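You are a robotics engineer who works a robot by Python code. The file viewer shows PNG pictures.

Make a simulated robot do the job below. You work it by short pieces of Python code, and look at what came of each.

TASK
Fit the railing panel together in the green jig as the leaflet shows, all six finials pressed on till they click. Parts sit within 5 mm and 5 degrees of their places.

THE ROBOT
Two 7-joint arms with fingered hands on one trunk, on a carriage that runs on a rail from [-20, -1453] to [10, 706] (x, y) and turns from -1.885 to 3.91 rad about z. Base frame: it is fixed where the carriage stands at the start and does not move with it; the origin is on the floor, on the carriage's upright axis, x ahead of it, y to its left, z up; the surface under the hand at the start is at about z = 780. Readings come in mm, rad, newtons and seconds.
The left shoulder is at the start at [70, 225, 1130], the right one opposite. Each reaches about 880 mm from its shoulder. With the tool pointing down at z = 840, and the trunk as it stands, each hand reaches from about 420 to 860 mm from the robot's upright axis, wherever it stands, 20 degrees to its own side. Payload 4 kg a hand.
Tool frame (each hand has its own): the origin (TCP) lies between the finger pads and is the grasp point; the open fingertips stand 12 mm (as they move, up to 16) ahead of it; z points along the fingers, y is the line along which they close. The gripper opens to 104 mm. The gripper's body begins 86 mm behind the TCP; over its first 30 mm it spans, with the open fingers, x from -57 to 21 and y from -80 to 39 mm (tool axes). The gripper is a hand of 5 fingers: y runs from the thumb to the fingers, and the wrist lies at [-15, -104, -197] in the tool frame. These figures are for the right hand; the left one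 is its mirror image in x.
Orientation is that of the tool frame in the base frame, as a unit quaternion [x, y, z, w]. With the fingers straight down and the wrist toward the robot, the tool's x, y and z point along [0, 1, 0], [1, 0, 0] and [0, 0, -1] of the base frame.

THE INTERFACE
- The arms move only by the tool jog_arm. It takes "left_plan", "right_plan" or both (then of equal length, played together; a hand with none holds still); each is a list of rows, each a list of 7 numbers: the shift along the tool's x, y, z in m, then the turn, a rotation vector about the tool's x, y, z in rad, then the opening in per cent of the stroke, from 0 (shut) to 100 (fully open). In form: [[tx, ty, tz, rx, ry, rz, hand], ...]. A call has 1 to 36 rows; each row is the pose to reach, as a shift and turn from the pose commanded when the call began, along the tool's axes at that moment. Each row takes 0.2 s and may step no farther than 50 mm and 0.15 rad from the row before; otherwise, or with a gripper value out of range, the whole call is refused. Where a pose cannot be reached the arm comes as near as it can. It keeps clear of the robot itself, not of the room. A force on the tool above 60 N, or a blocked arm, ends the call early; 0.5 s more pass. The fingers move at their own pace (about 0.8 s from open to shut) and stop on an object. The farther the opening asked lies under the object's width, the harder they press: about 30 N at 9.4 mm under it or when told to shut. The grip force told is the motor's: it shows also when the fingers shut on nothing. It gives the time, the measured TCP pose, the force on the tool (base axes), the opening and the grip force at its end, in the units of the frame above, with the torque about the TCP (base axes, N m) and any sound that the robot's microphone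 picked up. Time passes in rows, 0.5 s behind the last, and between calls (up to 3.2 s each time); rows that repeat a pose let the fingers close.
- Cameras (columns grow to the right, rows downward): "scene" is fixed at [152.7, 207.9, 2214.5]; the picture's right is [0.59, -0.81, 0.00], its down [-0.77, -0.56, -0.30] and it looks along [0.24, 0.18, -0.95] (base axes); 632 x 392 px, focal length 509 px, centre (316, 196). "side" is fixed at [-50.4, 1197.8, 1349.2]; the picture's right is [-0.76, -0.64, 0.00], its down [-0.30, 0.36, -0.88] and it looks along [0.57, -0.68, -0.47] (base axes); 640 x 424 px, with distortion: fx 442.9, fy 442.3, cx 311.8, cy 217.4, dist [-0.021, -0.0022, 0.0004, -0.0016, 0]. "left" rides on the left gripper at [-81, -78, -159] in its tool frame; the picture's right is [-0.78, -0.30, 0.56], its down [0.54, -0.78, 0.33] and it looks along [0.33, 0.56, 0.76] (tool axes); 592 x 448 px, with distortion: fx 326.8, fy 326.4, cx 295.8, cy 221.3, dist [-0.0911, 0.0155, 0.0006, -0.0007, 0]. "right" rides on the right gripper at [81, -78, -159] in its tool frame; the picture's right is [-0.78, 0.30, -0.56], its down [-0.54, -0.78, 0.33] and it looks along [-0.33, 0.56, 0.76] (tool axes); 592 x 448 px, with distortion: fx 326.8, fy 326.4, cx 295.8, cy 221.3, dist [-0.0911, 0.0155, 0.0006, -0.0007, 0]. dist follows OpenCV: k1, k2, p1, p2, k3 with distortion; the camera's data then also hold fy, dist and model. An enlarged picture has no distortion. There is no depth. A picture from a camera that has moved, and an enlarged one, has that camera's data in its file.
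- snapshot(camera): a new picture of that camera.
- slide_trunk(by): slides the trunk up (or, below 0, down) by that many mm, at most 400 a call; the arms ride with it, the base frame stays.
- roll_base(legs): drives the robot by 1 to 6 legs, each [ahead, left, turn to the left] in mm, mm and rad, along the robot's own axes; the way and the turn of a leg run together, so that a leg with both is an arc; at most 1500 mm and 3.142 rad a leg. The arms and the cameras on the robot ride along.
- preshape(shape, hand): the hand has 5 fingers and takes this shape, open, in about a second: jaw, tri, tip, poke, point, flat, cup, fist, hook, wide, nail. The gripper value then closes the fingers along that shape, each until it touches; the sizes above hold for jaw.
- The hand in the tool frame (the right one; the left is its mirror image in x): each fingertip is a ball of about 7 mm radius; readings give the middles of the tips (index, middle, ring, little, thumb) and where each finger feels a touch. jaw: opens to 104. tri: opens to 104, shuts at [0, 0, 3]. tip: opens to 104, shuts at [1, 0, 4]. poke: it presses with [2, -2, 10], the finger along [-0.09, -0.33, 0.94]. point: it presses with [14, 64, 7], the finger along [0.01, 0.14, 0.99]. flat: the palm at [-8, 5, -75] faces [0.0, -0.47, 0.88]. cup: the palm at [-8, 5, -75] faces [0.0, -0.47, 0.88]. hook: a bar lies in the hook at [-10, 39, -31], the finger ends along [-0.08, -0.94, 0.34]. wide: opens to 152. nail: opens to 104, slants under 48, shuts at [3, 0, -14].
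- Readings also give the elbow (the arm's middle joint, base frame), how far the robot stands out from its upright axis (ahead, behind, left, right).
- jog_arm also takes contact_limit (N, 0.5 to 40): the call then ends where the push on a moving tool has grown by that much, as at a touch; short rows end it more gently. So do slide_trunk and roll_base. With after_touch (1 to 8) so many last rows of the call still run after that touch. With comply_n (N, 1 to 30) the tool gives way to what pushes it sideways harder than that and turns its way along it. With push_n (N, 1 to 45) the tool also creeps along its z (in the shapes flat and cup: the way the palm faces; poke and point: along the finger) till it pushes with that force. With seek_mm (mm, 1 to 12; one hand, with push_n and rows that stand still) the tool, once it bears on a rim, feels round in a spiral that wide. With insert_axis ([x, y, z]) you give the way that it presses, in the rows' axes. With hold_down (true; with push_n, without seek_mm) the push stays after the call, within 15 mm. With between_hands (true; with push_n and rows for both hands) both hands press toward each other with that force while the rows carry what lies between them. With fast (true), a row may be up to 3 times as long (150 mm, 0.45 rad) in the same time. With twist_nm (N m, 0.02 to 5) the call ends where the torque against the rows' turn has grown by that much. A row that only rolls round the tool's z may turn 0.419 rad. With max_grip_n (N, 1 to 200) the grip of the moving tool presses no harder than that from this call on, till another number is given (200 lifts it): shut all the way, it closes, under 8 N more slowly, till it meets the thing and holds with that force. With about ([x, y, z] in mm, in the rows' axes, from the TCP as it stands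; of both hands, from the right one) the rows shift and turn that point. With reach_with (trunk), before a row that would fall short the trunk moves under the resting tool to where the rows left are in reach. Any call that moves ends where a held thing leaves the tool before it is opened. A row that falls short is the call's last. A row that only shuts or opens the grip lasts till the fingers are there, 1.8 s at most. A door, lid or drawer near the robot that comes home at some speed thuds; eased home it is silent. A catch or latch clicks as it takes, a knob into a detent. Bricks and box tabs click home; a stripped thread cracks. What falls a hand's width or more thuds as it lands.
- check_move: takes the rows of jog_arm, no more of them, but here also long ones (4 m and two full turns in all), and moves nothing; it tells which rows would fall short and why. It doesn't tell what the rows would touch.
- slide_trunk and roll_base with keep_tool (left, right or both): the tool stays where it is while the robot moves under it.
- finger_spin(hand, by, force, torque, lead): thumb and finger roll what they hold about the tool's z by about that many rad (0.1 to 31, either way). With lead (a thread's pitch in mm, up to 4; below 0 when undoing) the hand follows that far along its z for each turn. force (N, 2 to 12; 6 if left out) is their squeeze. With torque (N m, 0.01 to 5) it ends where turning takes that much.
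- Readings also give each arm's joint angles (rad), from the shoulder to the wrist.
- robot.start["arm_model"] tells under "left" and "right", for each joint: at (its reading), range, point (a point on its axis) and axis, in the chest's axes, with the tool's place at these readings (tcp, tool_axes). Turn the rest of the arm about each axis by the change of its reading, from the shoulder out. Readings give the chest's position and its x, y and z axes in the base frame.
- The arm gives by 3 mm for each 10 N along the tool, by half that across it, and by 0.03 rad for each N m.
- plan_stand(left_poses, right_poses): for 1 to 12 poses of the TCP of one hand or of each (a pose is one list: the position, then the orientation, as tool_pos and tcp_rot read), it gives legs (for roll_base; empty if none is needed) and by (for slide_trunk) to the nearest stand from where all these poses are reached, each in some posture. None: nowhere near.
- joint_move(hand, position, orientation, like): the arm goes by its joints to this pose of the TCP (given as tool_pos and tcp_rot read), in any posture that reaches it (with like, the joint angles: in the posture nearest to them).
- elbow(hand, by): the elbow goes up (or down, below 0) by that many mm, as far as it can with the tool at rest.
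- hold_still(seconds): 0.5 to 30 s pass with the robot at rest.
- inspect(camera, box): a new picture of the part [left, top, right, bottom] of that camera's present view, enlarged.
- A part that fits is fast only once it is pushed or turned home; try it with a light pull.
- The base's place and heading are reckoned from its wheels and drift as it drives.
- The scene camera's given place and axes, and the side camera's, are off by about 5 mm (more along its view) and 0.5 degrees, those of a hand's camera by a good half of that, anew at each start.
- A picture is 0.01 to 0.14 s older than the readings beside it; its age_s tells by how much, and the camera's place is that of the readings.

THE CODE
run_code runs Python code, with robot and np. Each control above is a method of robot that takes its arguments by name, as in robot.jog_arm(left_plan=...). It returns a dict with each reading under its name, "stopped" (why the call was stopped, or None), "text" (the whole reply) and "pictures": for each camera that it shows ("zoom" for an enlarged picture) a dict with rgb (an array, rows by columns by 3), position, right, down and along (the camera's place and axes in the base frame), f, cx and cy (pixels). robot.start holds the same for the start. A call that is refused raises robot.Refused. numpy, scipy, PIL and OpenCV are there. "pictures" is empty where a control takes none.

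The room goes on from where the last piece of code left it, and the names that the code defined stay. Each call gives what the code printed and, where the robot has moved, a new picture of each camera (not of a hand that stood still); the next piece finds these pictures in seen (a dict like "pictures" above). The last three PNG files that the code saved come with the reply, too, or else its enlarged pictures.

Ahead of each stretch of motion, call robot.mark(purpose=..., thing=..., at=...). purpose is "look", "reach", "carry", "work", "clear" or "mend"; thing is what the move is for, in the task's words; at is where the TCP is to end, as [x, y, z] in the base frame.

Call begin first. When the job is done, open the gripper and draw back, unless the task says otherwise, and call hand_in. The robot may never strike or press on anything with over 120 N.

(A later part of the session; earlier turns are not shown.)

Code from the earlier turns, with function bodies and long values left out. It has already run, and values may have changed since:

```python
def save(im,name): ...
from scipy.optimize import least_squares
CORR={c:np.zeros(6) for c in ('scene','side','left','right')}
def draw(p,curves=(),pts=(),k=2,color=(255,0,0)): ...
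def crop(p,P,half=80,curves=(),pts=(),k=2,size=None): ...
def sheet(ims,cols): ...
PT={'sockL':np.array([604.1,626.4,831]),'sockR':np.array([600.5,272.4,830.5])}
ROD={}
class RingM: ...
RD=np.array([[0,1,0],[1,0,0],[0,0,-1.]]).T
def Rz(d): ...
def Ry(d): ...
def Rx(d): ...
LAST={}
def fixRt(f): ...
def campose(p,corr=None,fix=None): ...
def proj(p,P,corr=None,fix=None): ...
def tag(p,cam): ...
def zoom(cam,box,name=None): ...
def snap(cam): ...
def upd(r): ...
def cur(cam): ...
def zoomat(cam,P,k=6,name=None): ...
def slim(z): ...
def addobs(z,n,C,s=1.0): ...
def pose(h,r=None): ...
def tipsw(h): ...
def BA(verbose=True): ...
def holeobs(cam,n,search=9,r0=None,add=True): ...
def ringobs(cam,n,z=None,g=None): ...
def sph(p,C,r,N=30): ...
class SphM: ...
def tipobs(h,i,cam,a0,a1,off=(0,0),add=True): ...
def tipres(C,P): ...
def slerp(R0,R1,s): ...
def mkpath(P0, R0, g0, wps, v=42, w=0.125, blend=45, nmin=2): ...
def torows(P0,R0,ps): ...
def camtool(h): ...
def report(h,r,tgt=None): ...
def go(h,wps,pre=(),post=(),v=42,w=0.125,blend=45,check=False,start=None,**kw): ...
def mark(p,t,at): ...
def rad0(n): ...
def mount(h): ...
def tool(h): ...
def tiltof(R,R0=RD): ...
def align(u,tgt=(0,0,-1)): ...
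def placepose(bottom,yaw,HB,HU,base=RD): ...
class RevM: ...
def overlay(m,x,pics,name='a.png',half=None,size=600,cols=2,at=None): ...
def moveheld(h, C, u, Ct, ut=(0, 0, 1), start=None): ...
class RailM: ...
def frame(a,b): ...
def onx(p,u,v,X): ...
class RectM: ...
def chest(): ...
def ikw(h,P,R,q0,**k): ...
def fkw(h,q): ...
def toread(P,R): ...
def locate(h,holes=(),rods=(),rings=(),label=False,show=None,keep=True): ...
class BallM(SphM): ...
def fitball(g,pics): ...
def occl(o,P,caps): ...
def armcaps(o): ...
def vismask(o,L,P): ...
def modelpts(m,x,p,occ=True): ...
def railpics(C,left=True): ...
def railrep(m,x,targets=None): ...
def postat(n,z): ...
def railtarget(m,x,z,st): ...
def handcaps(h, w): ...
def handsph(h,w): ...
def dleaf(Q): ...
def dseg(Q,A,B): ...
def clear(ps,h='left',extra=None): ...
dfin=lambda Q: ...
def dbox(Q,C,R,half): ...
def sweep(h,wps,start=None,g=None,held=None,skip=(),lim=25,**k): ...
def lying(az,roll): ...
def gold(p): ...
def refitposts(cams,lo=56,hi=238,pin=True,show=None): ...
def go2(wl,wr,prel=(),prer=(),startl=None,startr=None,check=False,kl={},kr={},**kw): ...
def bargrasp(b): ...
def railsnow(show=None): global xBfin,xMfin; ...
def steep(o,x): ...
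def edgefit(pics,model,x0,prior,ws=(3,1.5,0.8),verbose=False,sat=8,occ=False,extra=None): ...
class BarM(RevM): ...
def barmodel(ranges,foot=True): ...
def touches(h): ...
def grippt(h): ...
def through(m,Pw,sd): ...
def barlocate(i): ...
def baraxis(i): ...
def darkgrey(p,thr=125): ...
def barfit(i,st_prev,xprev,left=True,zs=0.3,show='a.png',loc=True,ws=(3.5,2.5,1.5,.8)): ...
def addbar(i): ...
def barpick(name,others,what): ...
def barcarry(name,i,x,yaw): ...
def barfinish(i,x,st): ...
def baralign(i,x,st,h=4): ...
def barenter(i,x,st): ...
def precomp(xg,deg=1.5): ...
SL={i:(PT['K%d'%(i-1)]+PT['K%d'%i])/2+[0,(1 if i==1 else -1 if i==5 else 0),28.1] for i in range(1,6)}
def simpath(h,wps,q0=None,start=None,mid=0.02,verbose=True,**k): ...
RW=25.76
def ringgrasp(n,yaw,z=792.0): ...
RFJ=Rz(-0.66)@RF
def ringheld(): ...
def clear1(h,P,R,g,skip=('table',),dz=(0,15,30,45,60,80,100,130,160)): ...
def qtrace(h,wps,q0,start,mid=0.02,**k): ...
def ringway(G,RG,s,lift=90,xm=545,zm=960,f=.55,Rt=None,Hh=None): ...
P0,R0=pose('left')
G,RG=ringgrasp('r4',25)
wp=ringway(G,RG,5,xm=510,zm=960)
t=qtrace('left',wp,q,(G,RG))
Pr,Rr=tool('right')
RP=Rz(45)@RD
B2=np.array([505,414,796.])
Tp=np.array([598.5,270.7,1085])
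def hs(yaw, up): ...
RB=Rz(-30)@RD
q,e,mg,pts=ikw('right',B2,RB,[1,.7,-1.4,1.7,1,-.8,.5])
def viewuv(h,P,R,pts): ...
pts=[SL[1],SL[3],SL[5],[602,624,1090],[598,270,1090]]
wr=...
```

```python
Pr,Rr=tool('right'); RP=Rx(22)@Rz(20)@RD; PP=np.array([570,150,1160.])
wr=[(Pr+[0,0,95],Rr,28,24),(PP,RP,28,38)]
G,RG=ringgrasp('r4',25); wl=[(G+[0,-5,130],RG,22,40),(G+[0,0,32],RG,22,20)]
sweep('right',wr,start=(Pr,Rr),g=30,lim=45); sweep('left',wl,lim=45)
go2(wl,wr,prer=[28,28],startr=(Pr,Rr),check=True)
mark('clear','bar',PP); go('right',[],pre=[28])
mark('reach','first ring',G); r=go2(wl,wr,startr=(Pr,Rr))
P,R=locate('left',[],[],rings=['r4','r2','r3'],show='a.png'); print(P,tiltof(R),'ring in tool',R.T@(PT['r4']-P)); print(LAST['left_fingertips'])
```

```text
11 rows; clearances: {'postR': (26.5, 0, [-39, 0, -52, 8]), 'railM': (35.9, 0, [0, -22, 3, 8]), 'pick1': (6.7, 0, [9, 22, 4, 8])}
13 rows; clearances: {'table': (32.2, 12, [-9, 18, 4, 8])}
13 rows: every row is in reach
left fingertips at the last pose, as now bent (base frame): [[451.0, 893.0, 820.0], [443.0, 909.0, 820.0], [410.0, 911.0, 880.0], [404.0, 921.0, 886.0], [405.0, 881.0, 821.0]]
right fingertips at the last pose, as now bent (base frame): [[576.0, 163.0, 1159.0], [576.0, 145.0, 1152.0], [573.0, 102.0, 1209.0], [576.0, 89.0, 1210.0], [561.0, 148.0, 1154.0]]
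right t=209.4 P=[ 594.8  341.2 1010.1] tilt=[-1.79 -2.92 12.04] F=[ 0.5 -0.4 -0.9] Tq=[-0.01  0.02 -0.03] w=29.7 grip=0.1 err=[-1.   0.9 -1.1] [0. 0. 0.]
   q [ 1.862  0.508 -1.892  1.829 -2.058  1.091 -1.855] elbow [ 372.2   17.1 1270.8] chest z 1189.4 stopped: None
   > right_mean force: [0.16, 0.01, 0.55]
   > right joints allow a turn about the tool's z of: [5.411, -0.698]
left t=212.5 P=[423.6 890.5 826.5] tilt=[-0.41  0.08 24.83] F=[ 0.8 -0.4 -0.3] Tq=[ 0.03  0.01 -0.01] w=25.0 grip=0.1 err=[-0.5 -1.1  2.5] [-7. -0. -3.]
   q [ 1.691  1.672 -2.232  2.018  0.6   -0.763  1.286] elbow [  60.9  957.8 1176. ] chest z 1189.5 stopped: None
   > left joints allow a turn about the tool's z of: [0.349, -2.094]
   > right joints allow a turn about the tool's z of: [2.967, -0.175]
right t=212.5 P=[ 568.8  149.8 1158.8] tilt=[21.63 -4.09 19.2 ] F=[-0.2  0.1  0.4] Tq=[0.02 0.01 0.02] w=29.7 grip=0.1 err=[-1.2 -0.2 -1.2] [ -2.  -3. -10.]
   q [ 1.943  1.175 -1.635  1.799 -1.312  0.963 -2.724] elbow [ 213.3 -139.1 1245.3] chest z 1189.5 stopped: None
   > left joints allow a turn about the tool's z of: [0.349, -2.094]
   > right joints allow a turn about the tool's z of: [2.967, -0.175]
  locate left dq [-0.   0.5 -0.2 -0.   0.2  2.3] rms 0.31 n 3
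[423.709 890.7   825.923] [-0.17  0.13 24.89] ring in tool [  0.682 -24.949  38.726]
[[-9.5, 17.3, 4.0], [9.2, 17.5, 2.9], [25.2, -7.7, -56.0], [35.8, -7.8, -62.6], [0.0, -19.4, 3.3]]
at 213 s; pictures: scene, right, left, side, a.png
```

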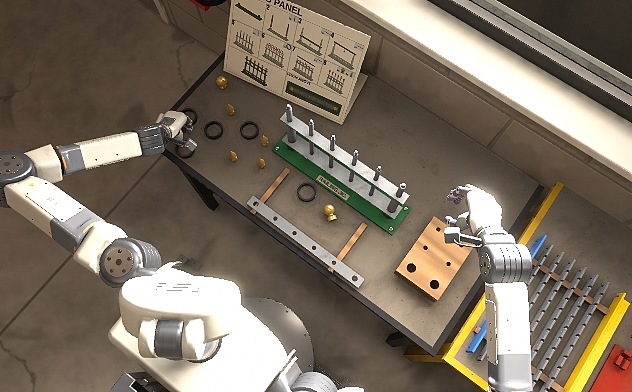

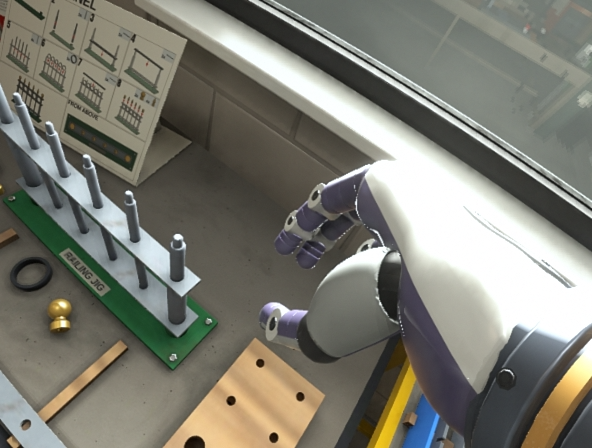

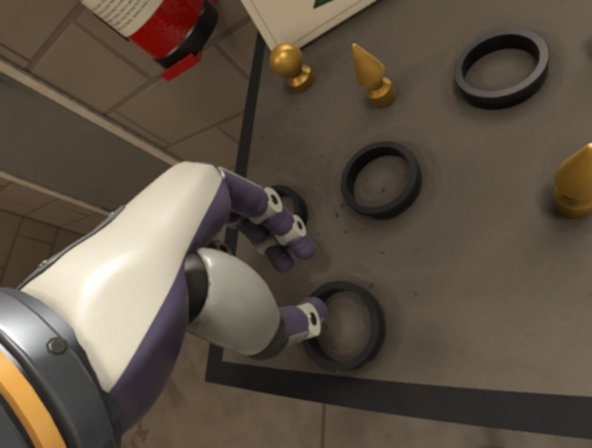

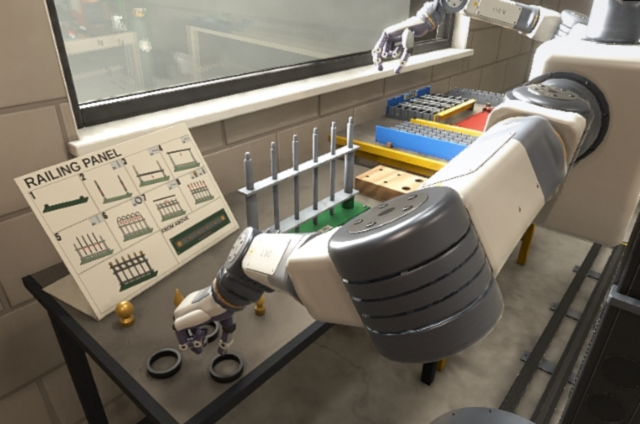

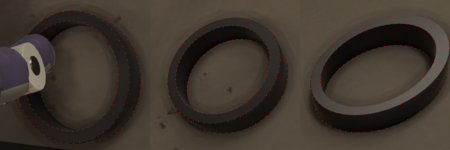

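```python
zs=zoom('side',[225,100,375,200]); save(zs['rgb'],'b.png')
def ringgrip(n,st=None,grip=12):
    P,R=st or tool('left'); G=PT[n]-R@np.array([0,-26.0,5.4]); 
    r=go('left',[(np.r_[G[:2],G[2]+12],R,None,9),(G,R,None,5)],start=(P,R),blend=5,contact_limit=4)
    if r['stopped'] is not None: print('touched'); return None
    P,R=tool('left'); print('ring in tool',R.T@(PT[n]-P))
    r=go('left',[],pre=[0,0],max_grip_n=grip); print(LAST['left_fingertips']); return r
r=ringgrip('r4',(P,R))
```

```text
left t=214.6 P=[427.4 891.6 792.2] tilt=[-0.41  0.08 24.83] F=[1.  0.2 1.6] Tq=[ 0.02 -0.06  0.02] w=25.0 grip=0.6 err=[ 3.1 -0.1 -0.4] [-4. -2. -1.]
   q [ 1.632  1.592 -2.295  1.95   0.475 -0.688  1.454] elbow [  82.8  957.6 1177.3] chest z 1189.5 stopped: None
   > left_touch: [[-9.1, 18.5, 11.1], -, -, -, -]
   > left joints allow a turn about the tool's z of: [0.349, -2.094]
ring in tool [  0.481 -28.693   5.02 ]
left t=215.6 P=[427.5 891.6 792. ] tilt=[-0.41  0.08 24.83] F=[ 0.4 -0.1 -0.1] Tq=[ 0.    0.02 -0.02] w=14.3 grip=11.8 err=[ 0.1  0.  -0.2] [0. 0. 0.]
   q [ 1.632  1.592 -2.295  1.948  0.475 -0.688  1.454] elbow [  82.8  957.6 1177.3] chest z 1189.5 stopped: stopped in row 1 (left hand): the held thing left the tool; the commanded pose is now the measured one
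   > left_mean force: [0.01, 0.26, 0.89]
   > left_touch: [[-6.3, 5.1, 2.6], [6.2, 4.9, 2.1], -, -, [-1.4, -0.4, -0.2]]
   > left joints allow a turn about the tool's z of: [0.349, -2.094]
   > stopped in row 1 (left hand): the held thing left the tool; the commanded pose is now the measured one
[[-7.9, 10.4, 2.3], [9.1, 10.3, 1.8], [23.7, -7.4, -62.1], [36.0, -7.6, -68.1], [-0.2, -6.1, -0.3]]
at 216 s; pictures: scene, left, side, b.png
```

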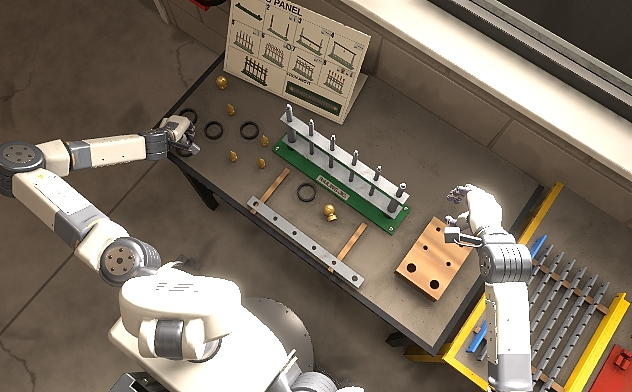

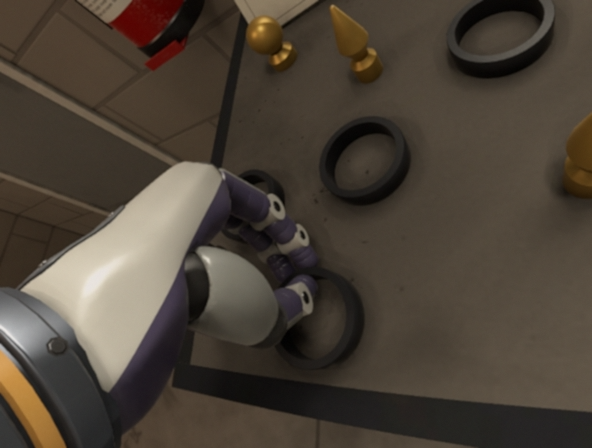

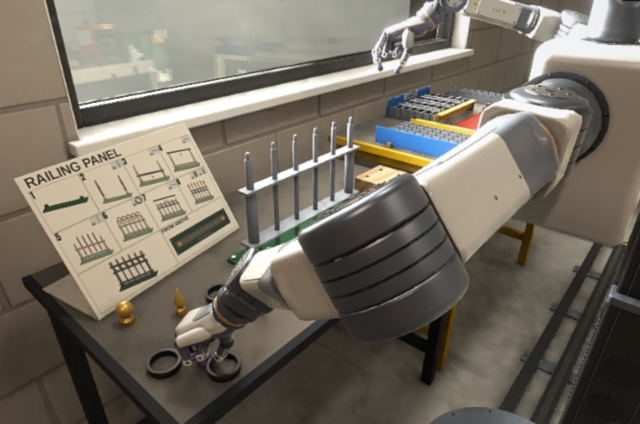

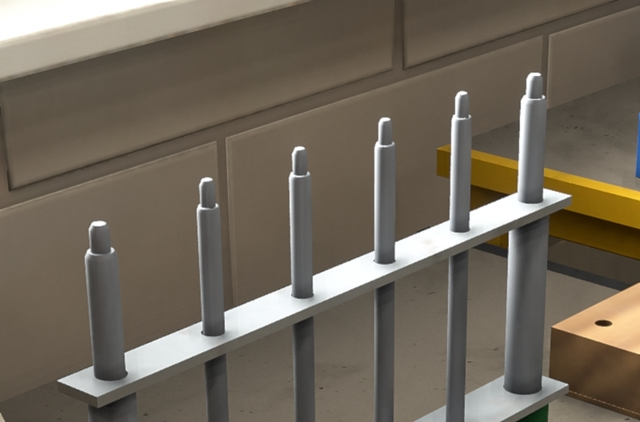

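```python
print(r['text'])
P,R=locate('left',[],[],rings=['r2','r3']); 
z=zoomat('left',PT['r4']+[8,4,0],k=3.2); m=RingM([0,0,1]); x=edgefit([z],m,np.r_[PT['r4']+[4,2,0],0,0,28.1,23.42,6.9],[5,5,1,.05,.05,.01,.01,.01],ws=(3,2,1.2,.8),sat=3,verbose=True); print(x, R.T@(x[:3]-P))
im=draw(z,[modelpts(m,x,z)]); save(np.clip(im.astype(float)*1.8,0,255).astype(np.uint8),'a.png')
print([a for a in dir(RingM) if not a.startswith('__')])
```

```text
time_s: 215.6
left_tool_pos: [427.6, 892.5, 792.0]
left_tcp_rot: [0.539, 0.843, -0.003, 0.002]
left_contact_force: [0.4, -0.1, -0.1]
left_mean force: [0.01, 0.26, 0.89]
left_wrist_torque: [0.0, 0.02, -0.02]
left_grip_width: 14.3
left_grasp_force: 11.8
left_shape: tri
left_fingertips: [[-7.9, 10.4, 2.3], [9.1, 10.3, 1.8], [23.7, -7.4, -62.1], [36.0, -7.6, -68.1], [-0.2, -6.1, -0.3]]
left_touch: [[-6.3, 5.1, 2.6], [6.2, 4.9, 2.1], -, -, [-1.4, -0.4, -0.2]]
left_joint angles: [1.632, 1.592, -2.295, 1.948, 0.475, -0.688, 1.454]
left_elbow: [82.8, 957.6, 1177.3]
right_tool_pos: [568.9, 150.6, 1158.7]
right_tcp_rot: [0.567, 0.801, 0.157, -0.107]
right_contact_force: [-1.0, 0.6, -0.1]
right_mean force: [0.24, 0.02, -0.03]
right_wrist_torque: [-0.03, 0.01, 0.0]
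right_grip_width: 29.7
right_grasp_force: 0.0
right_shape: tri
right_fingertips: [[7.9, 22.0, 4.4], [-8.9, 22.4, 4.5], [-25.2, -7.1, -55.3], [-35.9, -8.2, -62.0], [-0.2, -23.0, 3.5]]
right_joint angles: [1.943, 1.175, -1.635, 1.799, -1.312, 0.963, -2.724]
right_elbow: [213.3, -139.1, 1245.3]
left joints allow a turn about the tool's z of: [0.349, -2.094]
trunk travel left (down, up): [-684.0, 256.0]
robot x, y, heading: [5.4, 390.7, -0.003]
stands out: [626.0, 228.0, 628.0, 2067.0]
chest position: [5.1, 391.5, 1189.5]
chest axes: [[1.0, -0.0001, 0.0001], [0.0001, 1.0, 0.0], [-0.0001, 0.0, 1.0]]
stopped in row 1 (left hand): the held thing left the tool; the commanded pose is now the measured one
  locate left dq [ 0.7  0.2 -0.5  0.   0.9  0. ] rms 0.17 n 2
    left 141 0.09
[405.096 882.18  787.571   0.007  -0.007  28.1    23.42    6.9  ] [ -0.015 -23.458   4.402]
['axis', 'tan']
at 216 s; pictures: a.png
```

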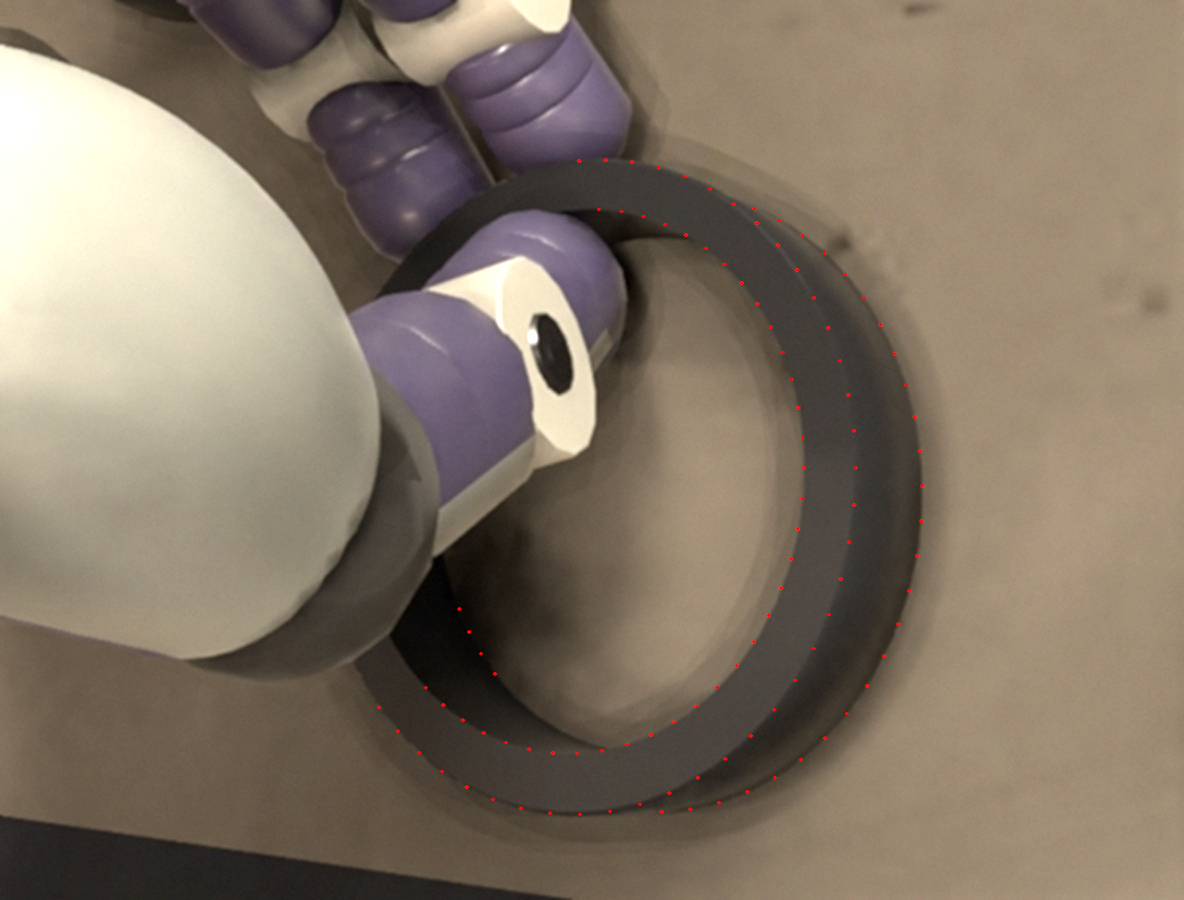

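```python
def ringfit(xt,show='a.png',ws=(3,2,1.2,.8),extra=(),pr=(3,3,3,.15,.15)):
    # xt: ring in the tool frame (centre, axis); returns world centre, axis
    P,R=tool('left'); C=P+R@xt[0]; m=RingM(R@xt[1]); pp=[zoomat('left',C,k=3.2)]+[p for p in extra if p is not None]
    x=edgefit(pp,m,np.r_[C,0,0,28.1,23.42,6.9],list(pr)+[.01,.01,.01],ws=ws,sat=3,verbose=True)
    n=m.axis(x); n=n*np.sign(n@R[:,2]); ct,nt=R.T@(x[:3]-P),R.T@n
    print('ring in tool',ct.round(2),'axis',np.degrees(nt[:2]).round(2),'| world',x[:3].round(2),n.round(3))
    if show: save(sheet([np.clip(crop(p,x[:3],int(42*p['f']/np.linalg.norm(x[:3]-p['position'])),[modelpts(m,x,p)],size=560).astype(float)*1.5,0,255).astype(np.uint8) for p in pp],len(pp)),show)
    return (ct,nt),x[:3],n
XT=(R.T@(x[:3]-P),np.array([0,0,1.]))
mark('carry','first ring',SL[5]+[-4,0,24])
r=go('left',[(P+[0,0,20],R,0,7)],start=(P,R)); print(LAST['left_fingertips'])
XT,C,n=ringfit(XT)
```

```text
left t=217.0 P=[427.3 892.8 812.2] tilt=[-0.41  0.08 24.83] F=[ 0.4 -0.6  0.5] Tq=[ 0.06 -0.01 -0.02] w=7.2 grip=12.0 err=[0.9 0.7 0.3] [-4. -1.  0.]
   q [ 1.651  1.635 -2.243  1.986  0.552 -0.728  1.354] elbow [  69.8  959.  1177.5] chest z 1189.5 stopped: None
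   > left_touch: [[-4.9, 4.1, 3.6], [7.5, 3.6, 3.2], -, -, [-0.6, -1.6, 0.6]]
   > left joints allow a turn about the tool's z of: [0.349, -2.094]
[[-7.2, 9.4, 2.9], [9.1, 9.4, 2.9], [25.1, -3.8, -65.1], [36.7, -6.3, -71.8], [-1.8, -6.1, 1.1]]
    left 135 0.11
ring in tool [ -0.28 -24.29   8.4 ] axis [-1.28  3.35] | world [405.03 881.93 803.44] [ 0.059  0.001 -0.998]
at 217 s; pictures: scene, left, side, a.png
```

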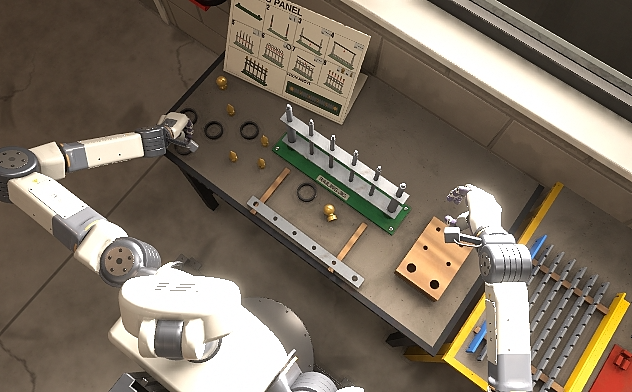

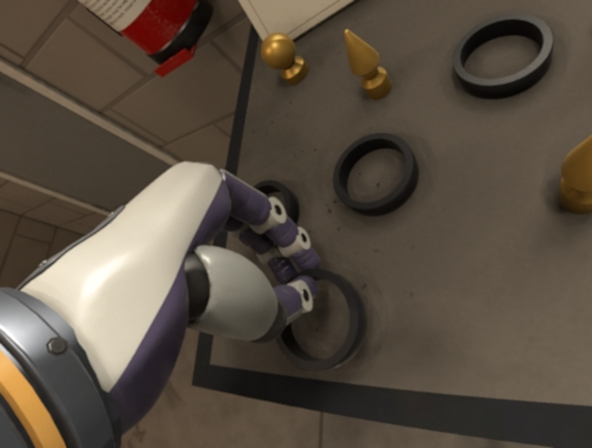

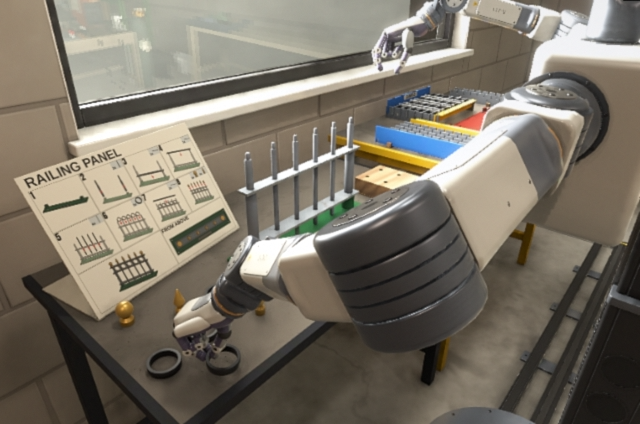

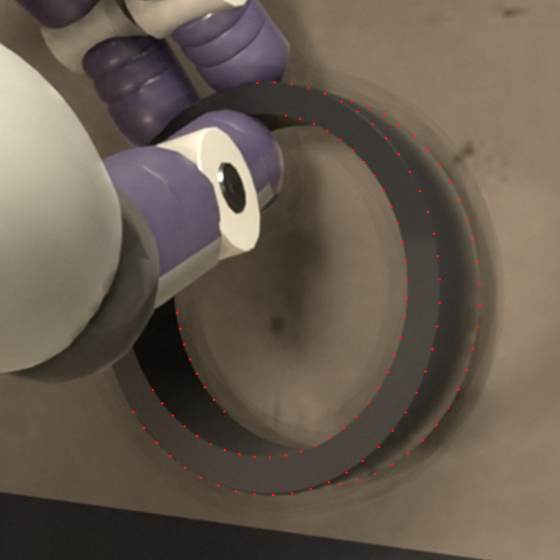

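```python
def ringcarry(s,ct,lift=70,xm=510,zm=960,f=.55,Rt=None,extra=None,skip=('table',),h=68,do=True):
    P,R=tool('left'); Rt=RFJ if Rt is None else Rt; Hh=SL[s]+[0,0,h]-Rt@ct
    wp=ringway(P,R,s,lift=lift,xm=xm,zm=zm,f=f,Rt=Rt,Hh=Hh) if extra is None else extra(P,R,Hh,Rt)
    wp=wp[:-2]+[(Hh+[-45,3,3],Rt,0,28),(Hh,Rt,0,9)]
    sweep('left',wp,start=(P,R),g=5,held=ringheld(),lim=40,skip=skip,w=0.11); t=qtrace('left',wp,LAST['left_joint angles'],(P,R),w=0.11); print('min margin',t[:,7].min().round(2),'max step',np.abs(np.diff(t[:,:7],axis=0)).max().round(2))
    c=go('left',wp,start=(P,R),w=0.11,check=True)
    if 'every row' not in c['text'] or not do: return None
    r=go('left',wp,start=(P,R),w=0.11); print(LAST['left_fingertips']); return r
r=ringcarry(5,np.array([-0.3,-24.3,6.5]),h=72)
```

```text
25 rows; clearances: {'postL': (9.0, 23, [21, -40, 10, 2]), 'pick4': (7.1, 23, [-21, -40, 10, 2])}
min margin 0.2 max step 0.22
25 rows: every row is in reach
left fingertips at the last pose, as now bent (base frame): [[596.0, 578.0, 1099.0], [597.0, 595.0, 1099.0], [529.0, 612.0, 1086.0], [523.0, 625.0, 1084.0], [594.0, 585.0, 1084.0]]
left t=222.4 P=[ 593.6  583.9 1090.3] tilt=[ -0.52 -89.77  -0.34] F=[-0.2 -0.3 -0.4] Tq=[ 0.   -0.01 -0.01] w=6.5 grip=11.8 err=[-1.6 -3.9 -0.4] [-2.  4.  2.]
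   q [ 1.386  0.881 -2.037  2.039 -1.114 -1.637  2.121] elbow [ 301.5  868.9 1137.3] chest z 1190.0 stopped: None
   > left_touch: [[-6.0, 3.9, 3.4], [7.3, 2.7, 3.1], -, -, [-1.0, -1.0, 2.4]]
   > left joints allow a turn about the tool's z of: [4.712, -2.967]
[[-7.2, 9.4, 2.9], [8.7, 7.5, 3.0], [25.1, -3.8, -65.1], [36.7, -6.3, -71.8], [-2.0, -6.4, 1.1]]
at 222 s; pictures: scene, left, side
```

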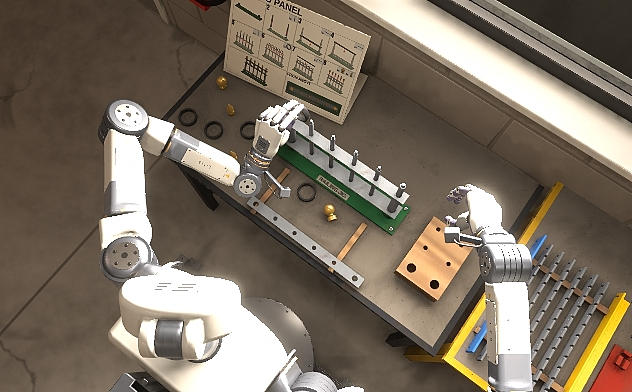

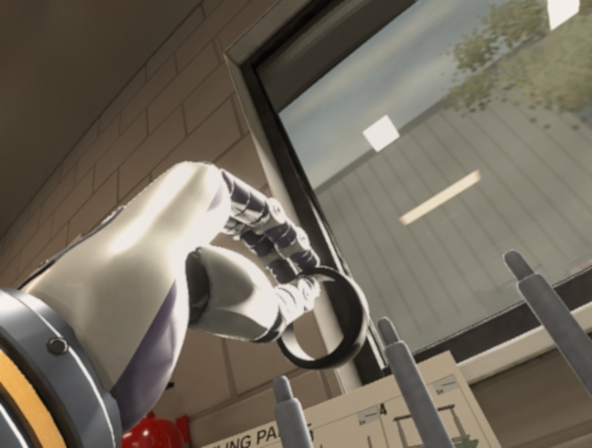

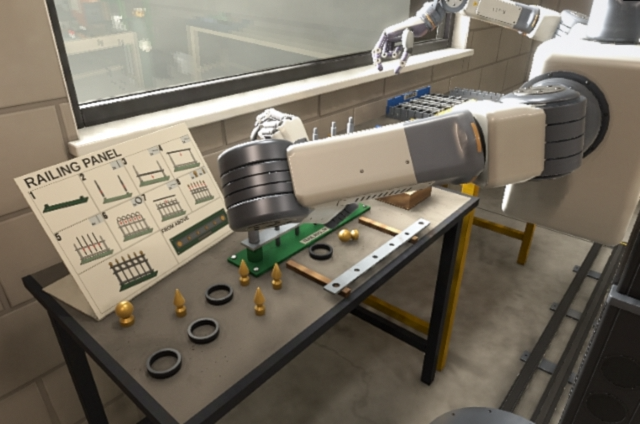

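```python
print({k:np.round(v,2).tolist() for k,v in ROD.items()})
seen_=robot.snapshot(camera='right') if False else None
z=zoomat('left',[601,552,1040],k=4); z2=zoomat('left',[602,624,1040],k=4); z3=zoomat('right',[600,480,1040],k=3.5)
save(sheet([z['rgb'],z2['rgb'],z3['rgb']],3),'a.png')
```

```text
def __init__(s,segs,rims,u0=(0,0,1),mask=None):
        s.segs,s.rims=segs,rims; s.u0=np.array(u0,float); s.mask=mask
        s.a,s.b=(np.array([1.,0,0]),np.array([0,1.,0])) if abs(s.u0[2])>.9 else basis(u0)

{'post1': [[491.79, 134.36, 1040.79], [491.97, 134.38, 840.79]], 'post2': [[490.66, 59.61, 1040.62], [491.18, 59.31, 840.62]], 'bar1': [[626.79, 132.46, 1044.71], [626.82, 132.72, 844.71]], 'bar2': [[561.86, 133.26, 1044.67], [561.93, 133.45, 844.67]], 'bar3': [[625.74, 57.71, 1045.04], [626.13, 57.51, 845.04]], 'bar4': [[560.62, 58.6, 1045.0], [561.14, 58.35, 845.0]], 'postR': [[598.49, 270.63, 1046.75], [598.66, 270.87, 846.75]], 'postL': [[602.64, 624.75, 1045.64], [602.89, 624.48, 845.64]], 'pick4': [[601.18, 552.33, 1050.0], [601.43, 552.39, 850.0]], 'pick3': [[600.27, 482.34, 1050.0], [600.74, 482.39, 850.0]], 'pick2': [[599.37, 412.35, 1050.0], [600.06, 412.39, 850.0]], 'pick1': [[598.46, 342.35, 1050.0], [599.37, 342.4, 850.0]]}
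at 222 s; pictures: a.png
```

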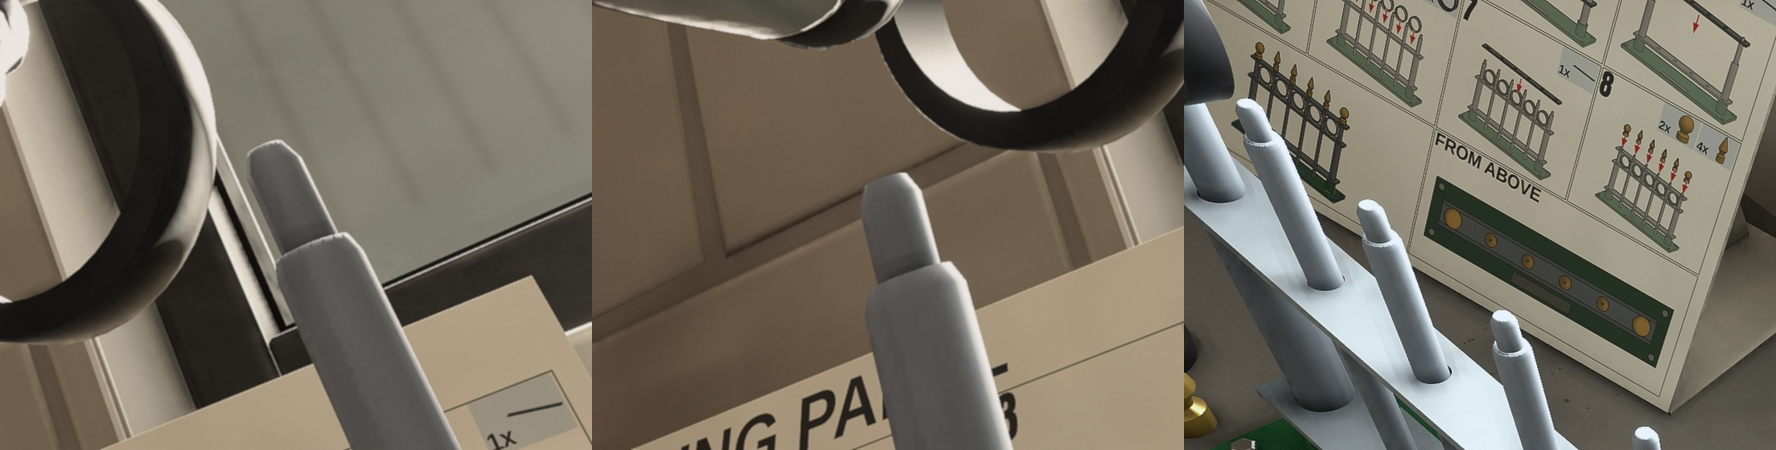

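```python
UP=['postR','pick1','pick2','pick3','pick4','postL']
TOP={i:(postat(n,1046.2) if i in(0,5) else postat(n,1050.3)) for i,n in enumerate(UP)}
def topmodel(i,o,L=50):
    rp,rs,c=(5.3,8,2.2) if i in(0,5) else (4,6,2.2)
    segs=[(-11.5,-2.8,rp,rp)]+([(-L,-17,rs,rs)] if L>20 else [])
    return RevM(segs,[(0,rp-1.3,'near' if o[2]<TOP[i][2] else 'far')])
def fittop(p,i,ws=(3,2,1.2,.8),L=50):
    o,_=campose(p); m=topmodel(i,o,L); v=TOP[i]-o; v/=np.linalg.norm(v)
    x=edgefit([p],m,np.r_[TOP[i],0,0],[4,4,4,.01,.01],ws=ws,sat=4,extra=lambda x:[(x[:3]-TOP[i])@v/0.05])
    return x,m
def toppic(p,x,m,size=200): return crop(p,x[:3]-[0,0,14],int(24*p['f']/np.linalg.norm(x[:3]-p['position'])),[modelpts(m,x,p,False)],size=size)
locate('right',[],[],rings=['r5'],label=True)
OB=[]; ims=[]
for cam,idx in(('side',range(6)),('right',range(5)),('left',(3,4,5))):
    for i in idx:
        p=zs if cam=='side' else zoomat(cam,TOP[i]-[0,0,20],k=4 if cam=='left' else 6)
        x,m=fittop(p,i,ws=(5,3,2,1.2,.8) if cam=='left' else (3,2,1.2,.8)); ims.append(toppic(p,x,m)); OB.append((cam,p,i,proj(p,x[:3]))); print(cam,i,(x[:3]-TOP[i]).round(2),np.degrees(x[3:]).round(2))
save(sheet(ims,7),'a.png')
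```

```text
locate right dq [-0.1  0.1 -0.5 -0.3 -0.9  0.3] rms 0.25 n 5
side 0 [-0.22 -0.09 -0.2 ] [-0.16 -0.1 ]
side 1 [ 0.29  0.23 -0.03] [0.02 0.05]
side 2 [-0.12 -0.08 -0.06] [-0.3  -0.24]
side 3 [ 0.02  0.08 -0.13] [-0.07 -0.05]
side 4 [-0.38 -0.42  0.07] [-0.03 -0.03]
side 5 [-0.09 -0.05 -0.11] [0.03 0.09]
right 0 [-0.34  0.06 -0.13] [-0.02 -0.09]
right 1 [0.24 0.05 0.15] [-0.3   0.11]
right 2 [ 0.05 -0.2  -0.18] [-0.26  0.12]
right 3 [-0.28  0.08 -0.03] [ 0.01 -0.02]
right 4 [-0.02 -0.32 -0.5 ] [ 0.01 -0.01]
left 3 [ 0.28 -0.52 -1.41] [0.01 0.25]
left 4 [ 0.66 -1.17 -1.36] [-0.19  0.62]
left 5 [ 0.92 -1.   -1.03] [0.01 0.05]
at 222 s; pictures: a.png
```

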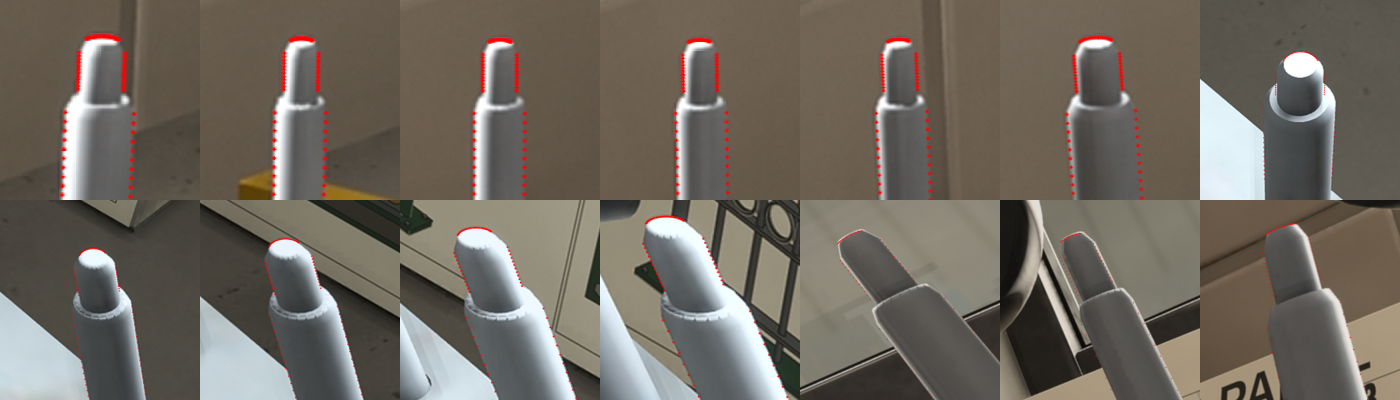

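```python
for i in range(6):
    ob=[o for o in OB if o[2]==i and o[0]!='left']; T0=TOP[i].copy()
    f=least_squares(lambda X:np.concatenate([(proj(p,X)-uv)*np.linalg.norm(X-p['position'])/p['f']/0.2 for _,p,_,uv in ob]+[(X-T0)/[.4,.4,.3]]),T0); TOP[i]=f.x; print(i,f.x.round(2),(f.x-T0).round(2))
def loctop(h,idx,show=None,L=50,k=4,ws=(5,3,2,1.2,.8),pr=1.5):
    p0=cur(h); dq=p0['dq']; obs=[]; ims=[]
    for i in idx:
        z=zoomat(h,TOP[i]-[0,0,L*0.4],k=k)
        if z is None: continue
        x,m=fittop(z,i,ws=ws,L=L); ims.append(toppic(z,x,m)); u=m.axis(x); obs.append((z,TOP[i],proj(z,x[:3]),None))
        if L>20:
            d=proj(z,x[:3]-u*L)-proj(z,x[:3]); ax=(TOP[i]-PT['K%d'%i]); ax/=ax[2]; obs.append((z,TOP[i]-ax*L,proj(z,x[:3]-u*L),np.array([-d[1],d[0]])/np.linalg.norm(d)))
    def res(x,p=True):
        r=[]
        for z,P,uv,nn in obs:
            e=(proj(z,P,CORR[h]+x)-uv)*np.linalg.norm(P-z['position'])/z['f']/0.2; r.append(e if nn is None else [e@nn])
        return np.concatenate(r+([x/[.6*pr,.6*pr,.6*pr,.0013*pr,.0013*pr,.0013*pr]] if p else []))
    f=least_squares(res,np.zeros(6),x_scale=[1,1,1,.002,.002,.002],loss='soft_l1',f_scale=2); dq[:]=f.x
    print('  loctop',h,'dq',np.r_[dq[:3],dq[3:]*1000].round(1),'rms',np.sqrt(np.mean(res(f.x,False)**2)).round(2),'n',len(obs))
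    if show: save(sheet(ims,len(ims)),show)
    return tool(h)
P,R=loctop('left',(3,4,5),show='b.png'); print(P,pose('left')[0])
XT,C,n=ringfit((np.array([-.3,-24.3,6.5]),np.array([0,0,1.])))
for s in range(1,6):
    a=(TOP[s-1]+PT['K%d'%(s-1)])/2+[0,8 if s==1 else 6,0]; b=(TOP[s]+PT['K%d'%s])/2-[0,8 if s==5 else 6,0]; SL[s]=np.r_[((a+b)/2)[:2],SL[s][2]]
print(SL,'off',C-SL[5])
```

```text
0 [ 598.19  270.69 1046.08] [-0.3   0.05 -0.12]
1 [ 598.75  342.51 1050.28] [ 0.29  0.16 -0.02]
2 [ 599.39  412.12 1050.19] [ 0.02 -0.23 -0.11]
3 [ 600.09  482.54 1050.22] [-0.18  0.2  -0.08]
4 [ 601.07  551.68 1050.13] [-0.1  -0.66 -0.17]
5 [ 602.55  624.72 1046.12] [-0.09 -0.03 -0.08]
  loctop left dq [-1.6 -0.7  0.   0.3 -0.3  0.2] rms 1.36 n 6
[ 592.388  586.271 1090.892] [ 593.61   583.865 1090.3  ]
    left 134 0.15
ring in tool [ -2.4  -24.74   4.81] axis [-2.13 -4.71] | world [ 597.14  583.78 1066.15] [ 0.995 -0.047 -0.083]
{1: array([598.447, 307.485, 994.17 ]), 2: array([599.159, 377.34 , 994.22 ]), 3: array([599.9  , 447.345, 994.268]), 4: array([600.728, 517.233, 994.317]), 5: array([601.756, 587.277, 994.367])} off [-4.615 -3.496 71.78 ]
at 222 s; pictures: b.png, a.png
```

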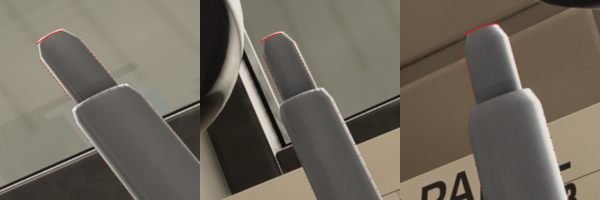

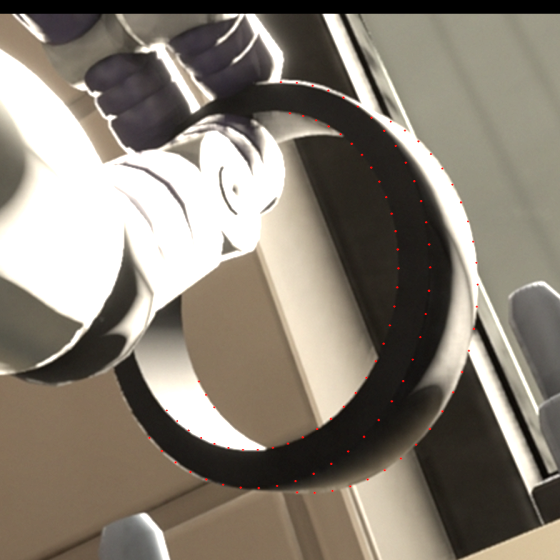

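```python
print(proj(cur('right'),C),proj(cur('scene'),C))
XT1,C1,n1=ringfit(XT,ws=(1.5,1,.8),show=None)
ex=[zoomat('right',C,k=6),zoomat('scene',C,k=6)]
m=RingM(n1); x=np.r_[C1,0,0,28.1,23.42,6.9]
save(sheet([crop(p,C1,int(42*p['f']/np.linalg.norm(C1-p['position'])),[modelpts(m,x,p,False)],size=560) for p in ex if p is not None],2),'a.png')
```

```text
[-7.217 70.133] [299.732 112.04 ]
    left 128 0.13
ring in tool [ -2.35 -24.75   4.94] axis [-2.12 -4.98] | world [ 597.28  583.82 1066.14] [ 0.995 -0.047 -0.088]
at 222 s; pictures: a.png
```

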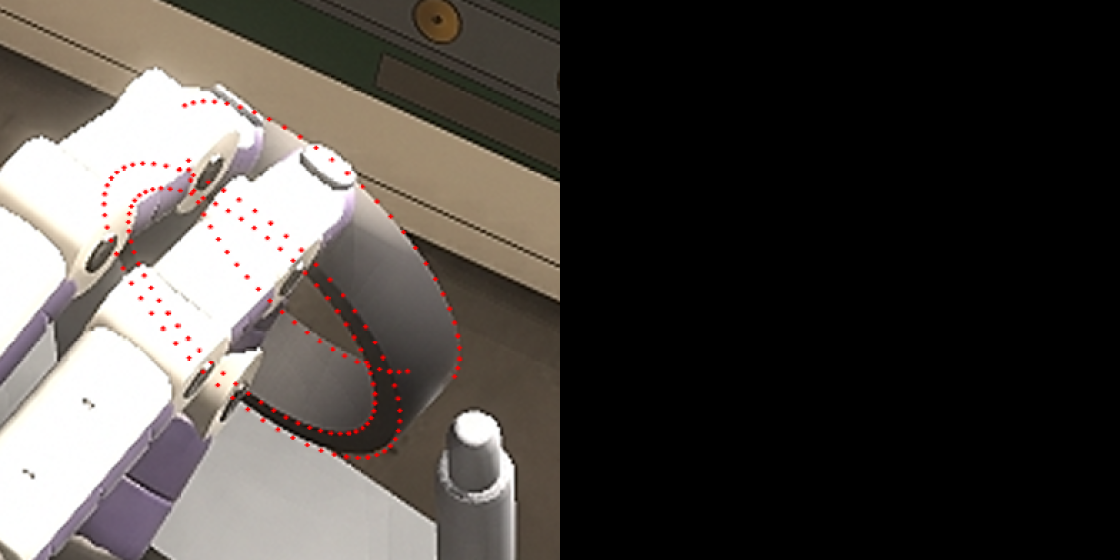

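```python
NJ=np.array([1,-0.0115,0.]); NJ/=np.linalg.norm(NJ)
def ringmeas(s,XT,idx=None,loc=True):
    idx=idx or [i for i in range(max(0,s-2),min(5,s+1)+1)]
    P,R=loctop('left',idx,show='b.png') if loc else tool('left'); C=P+R@XT[0]
    XT,C,n=ringfit(XT,show=None)
    XT,C,n=ringfit(XT,ws=(1.5,1,.8),extra=[zoomat('scene',C,k=6),zoomat('right',C,k=5)] if s<5 else [zoomat('scene',C,k=6)])
    print('off slot',(C-SL[s]).round(2),'yaw',np.degrees(n[1]-NJ[1]).round(2),'pitch',np.degrees(n[2]).round(2)); return XT,C,n,(P,R)
XT,C,n,st=ringmeas(5,XT1,loc=False)
Pt,Rt=moveheld('left',C,n,SL[5]+[0,0,56],NJ,start=st); print(Pt,Pt-st[0])
go('left',[(Pt,Rt,0,6)],w=0.03,start=st)
XT,C,n,st=ringmeas(5,XT)
```

```text
left 136 0.14
ring in tool [ -2.39 -24.74   4.85] axis [-2.17 -4.77] | world [ 597.18  583.79 1066.15] [ 0.995 -0.048 -0.084]
    left 129 0.12    scene 106 0.13
ring in tool [ -2.22 -24.61   5.09] axis [-1.92 -4.31] | world [ 597.42  583.96 1066.28] [ 0.996 -0.043 -0.076]
off slot [-4.34 -3.32 71.91] yaw -1.83 pitch -4.38
[ 594.785  589.418 1074.518] [  2.397   3.147 -16.374]
left t=223.8 P=[ 595.2  589.1 1074. ] tilt=[  0.47 -94.58   0.65] F=[ 0.1  0.7 -0.6] Tq=[ 0.01 -0.01  0.  ] w=6.0 grip=12.3 err=[ 0.4 -0.4 -0.5] [  1.  -5. -10.]
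   q [ 1.279  0.846 -1.983  1.939 -1.222 -1.686  2.135] elbow [ 300.9  862.2 1113.6] chest z 1189.9 stopped: None
   > left_touch: [[-7.5, 4.0, 3.4], [6.8, 4.3, 1.5], -, -, [-0.8, -0.2, 1.4]]
   > left joints allow a turn about the tool's z of: [4.712, -2.793]
  loctop left dq [-1.3 -0.4 -0.  -1.6  0.1 -4.7] rms 7.09 n 6
    left 133 0.14
ring in tool [ -2.75 -24.61   3.95] axis [ 0.58 -7.11] | world [ 599.8   587.33 1049.42] [ 0.999  0.021 -0.045]
    left 123 0.16    scene 107 0.12
ring in tool [ -2.25 -24.31   4.85] axis [ 1.18 -6.63] | world [ 600.67  587.84 1049.79] [ 0.999  0.031 -0.037]
off slot [-1.09  0.56 55.42] yaw 2.45 pitch -2.1
at 224 s; pictures: scene, left, side, b.png, a.png
```

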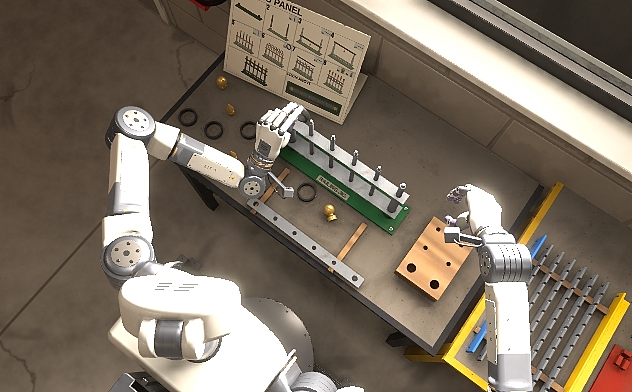

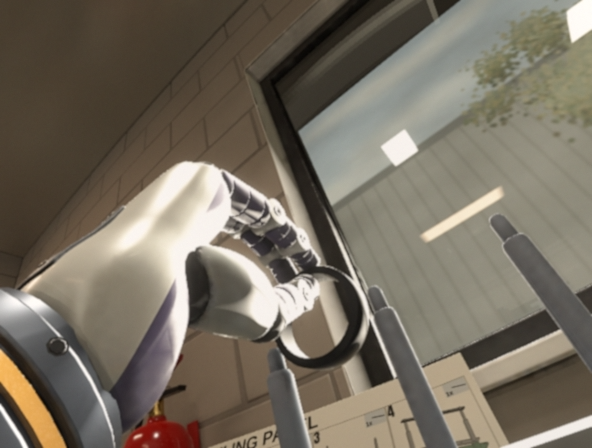

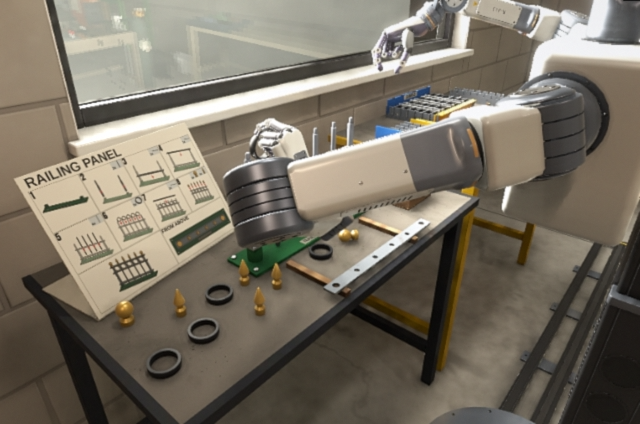

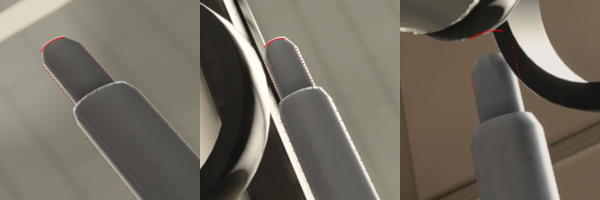

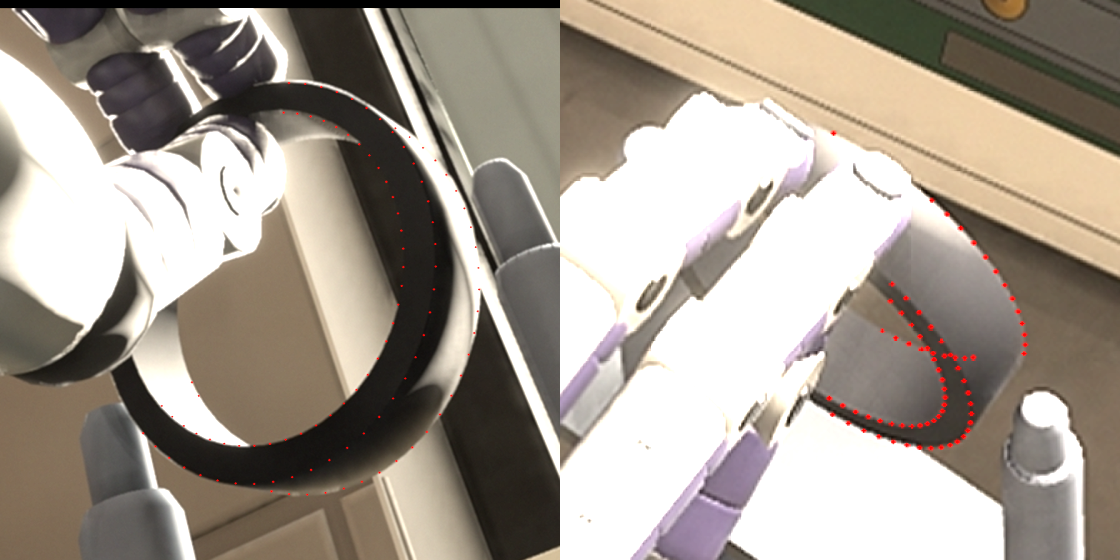

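```python
cur('left')['dq'][:]=[-1.6,-.7,0,0,0,0]
P,R=loctop('left',(3,4,5),show='b.png',ws=(2,1.5,1,.8)); print(P,pose('left')[0])
XT,C,n,st=ringmeas(5,XT,loc=False)
```

```text
loctop left dq [-1.1 -0.9  0.3  1.  -0.3  0.7] rms 1.3 n 6
[ 593.765  589.883 1074.553] [ 595.208  589.066 1074.   ]
    left 125 0.14
ring in tool [ -2.73 -24.63   3.98] axis [ 0.59 -7.34] | world [ 599.74  587.18 1050.33] [ 0.999  0.024 -0.049]
    left 127 0.17    scene 109 0.12
ring in tool [ -2.36 -24.38   4.62] axis [ 1.   -6.63] | world [ 600.35  587.56 1050.63] [ 0.999  0.031 -0.036]
off slot [-1.41  0.28 56.26] yaw 2.46 pitch -2.07
at 224 s; pictures: b.png, a.png
```

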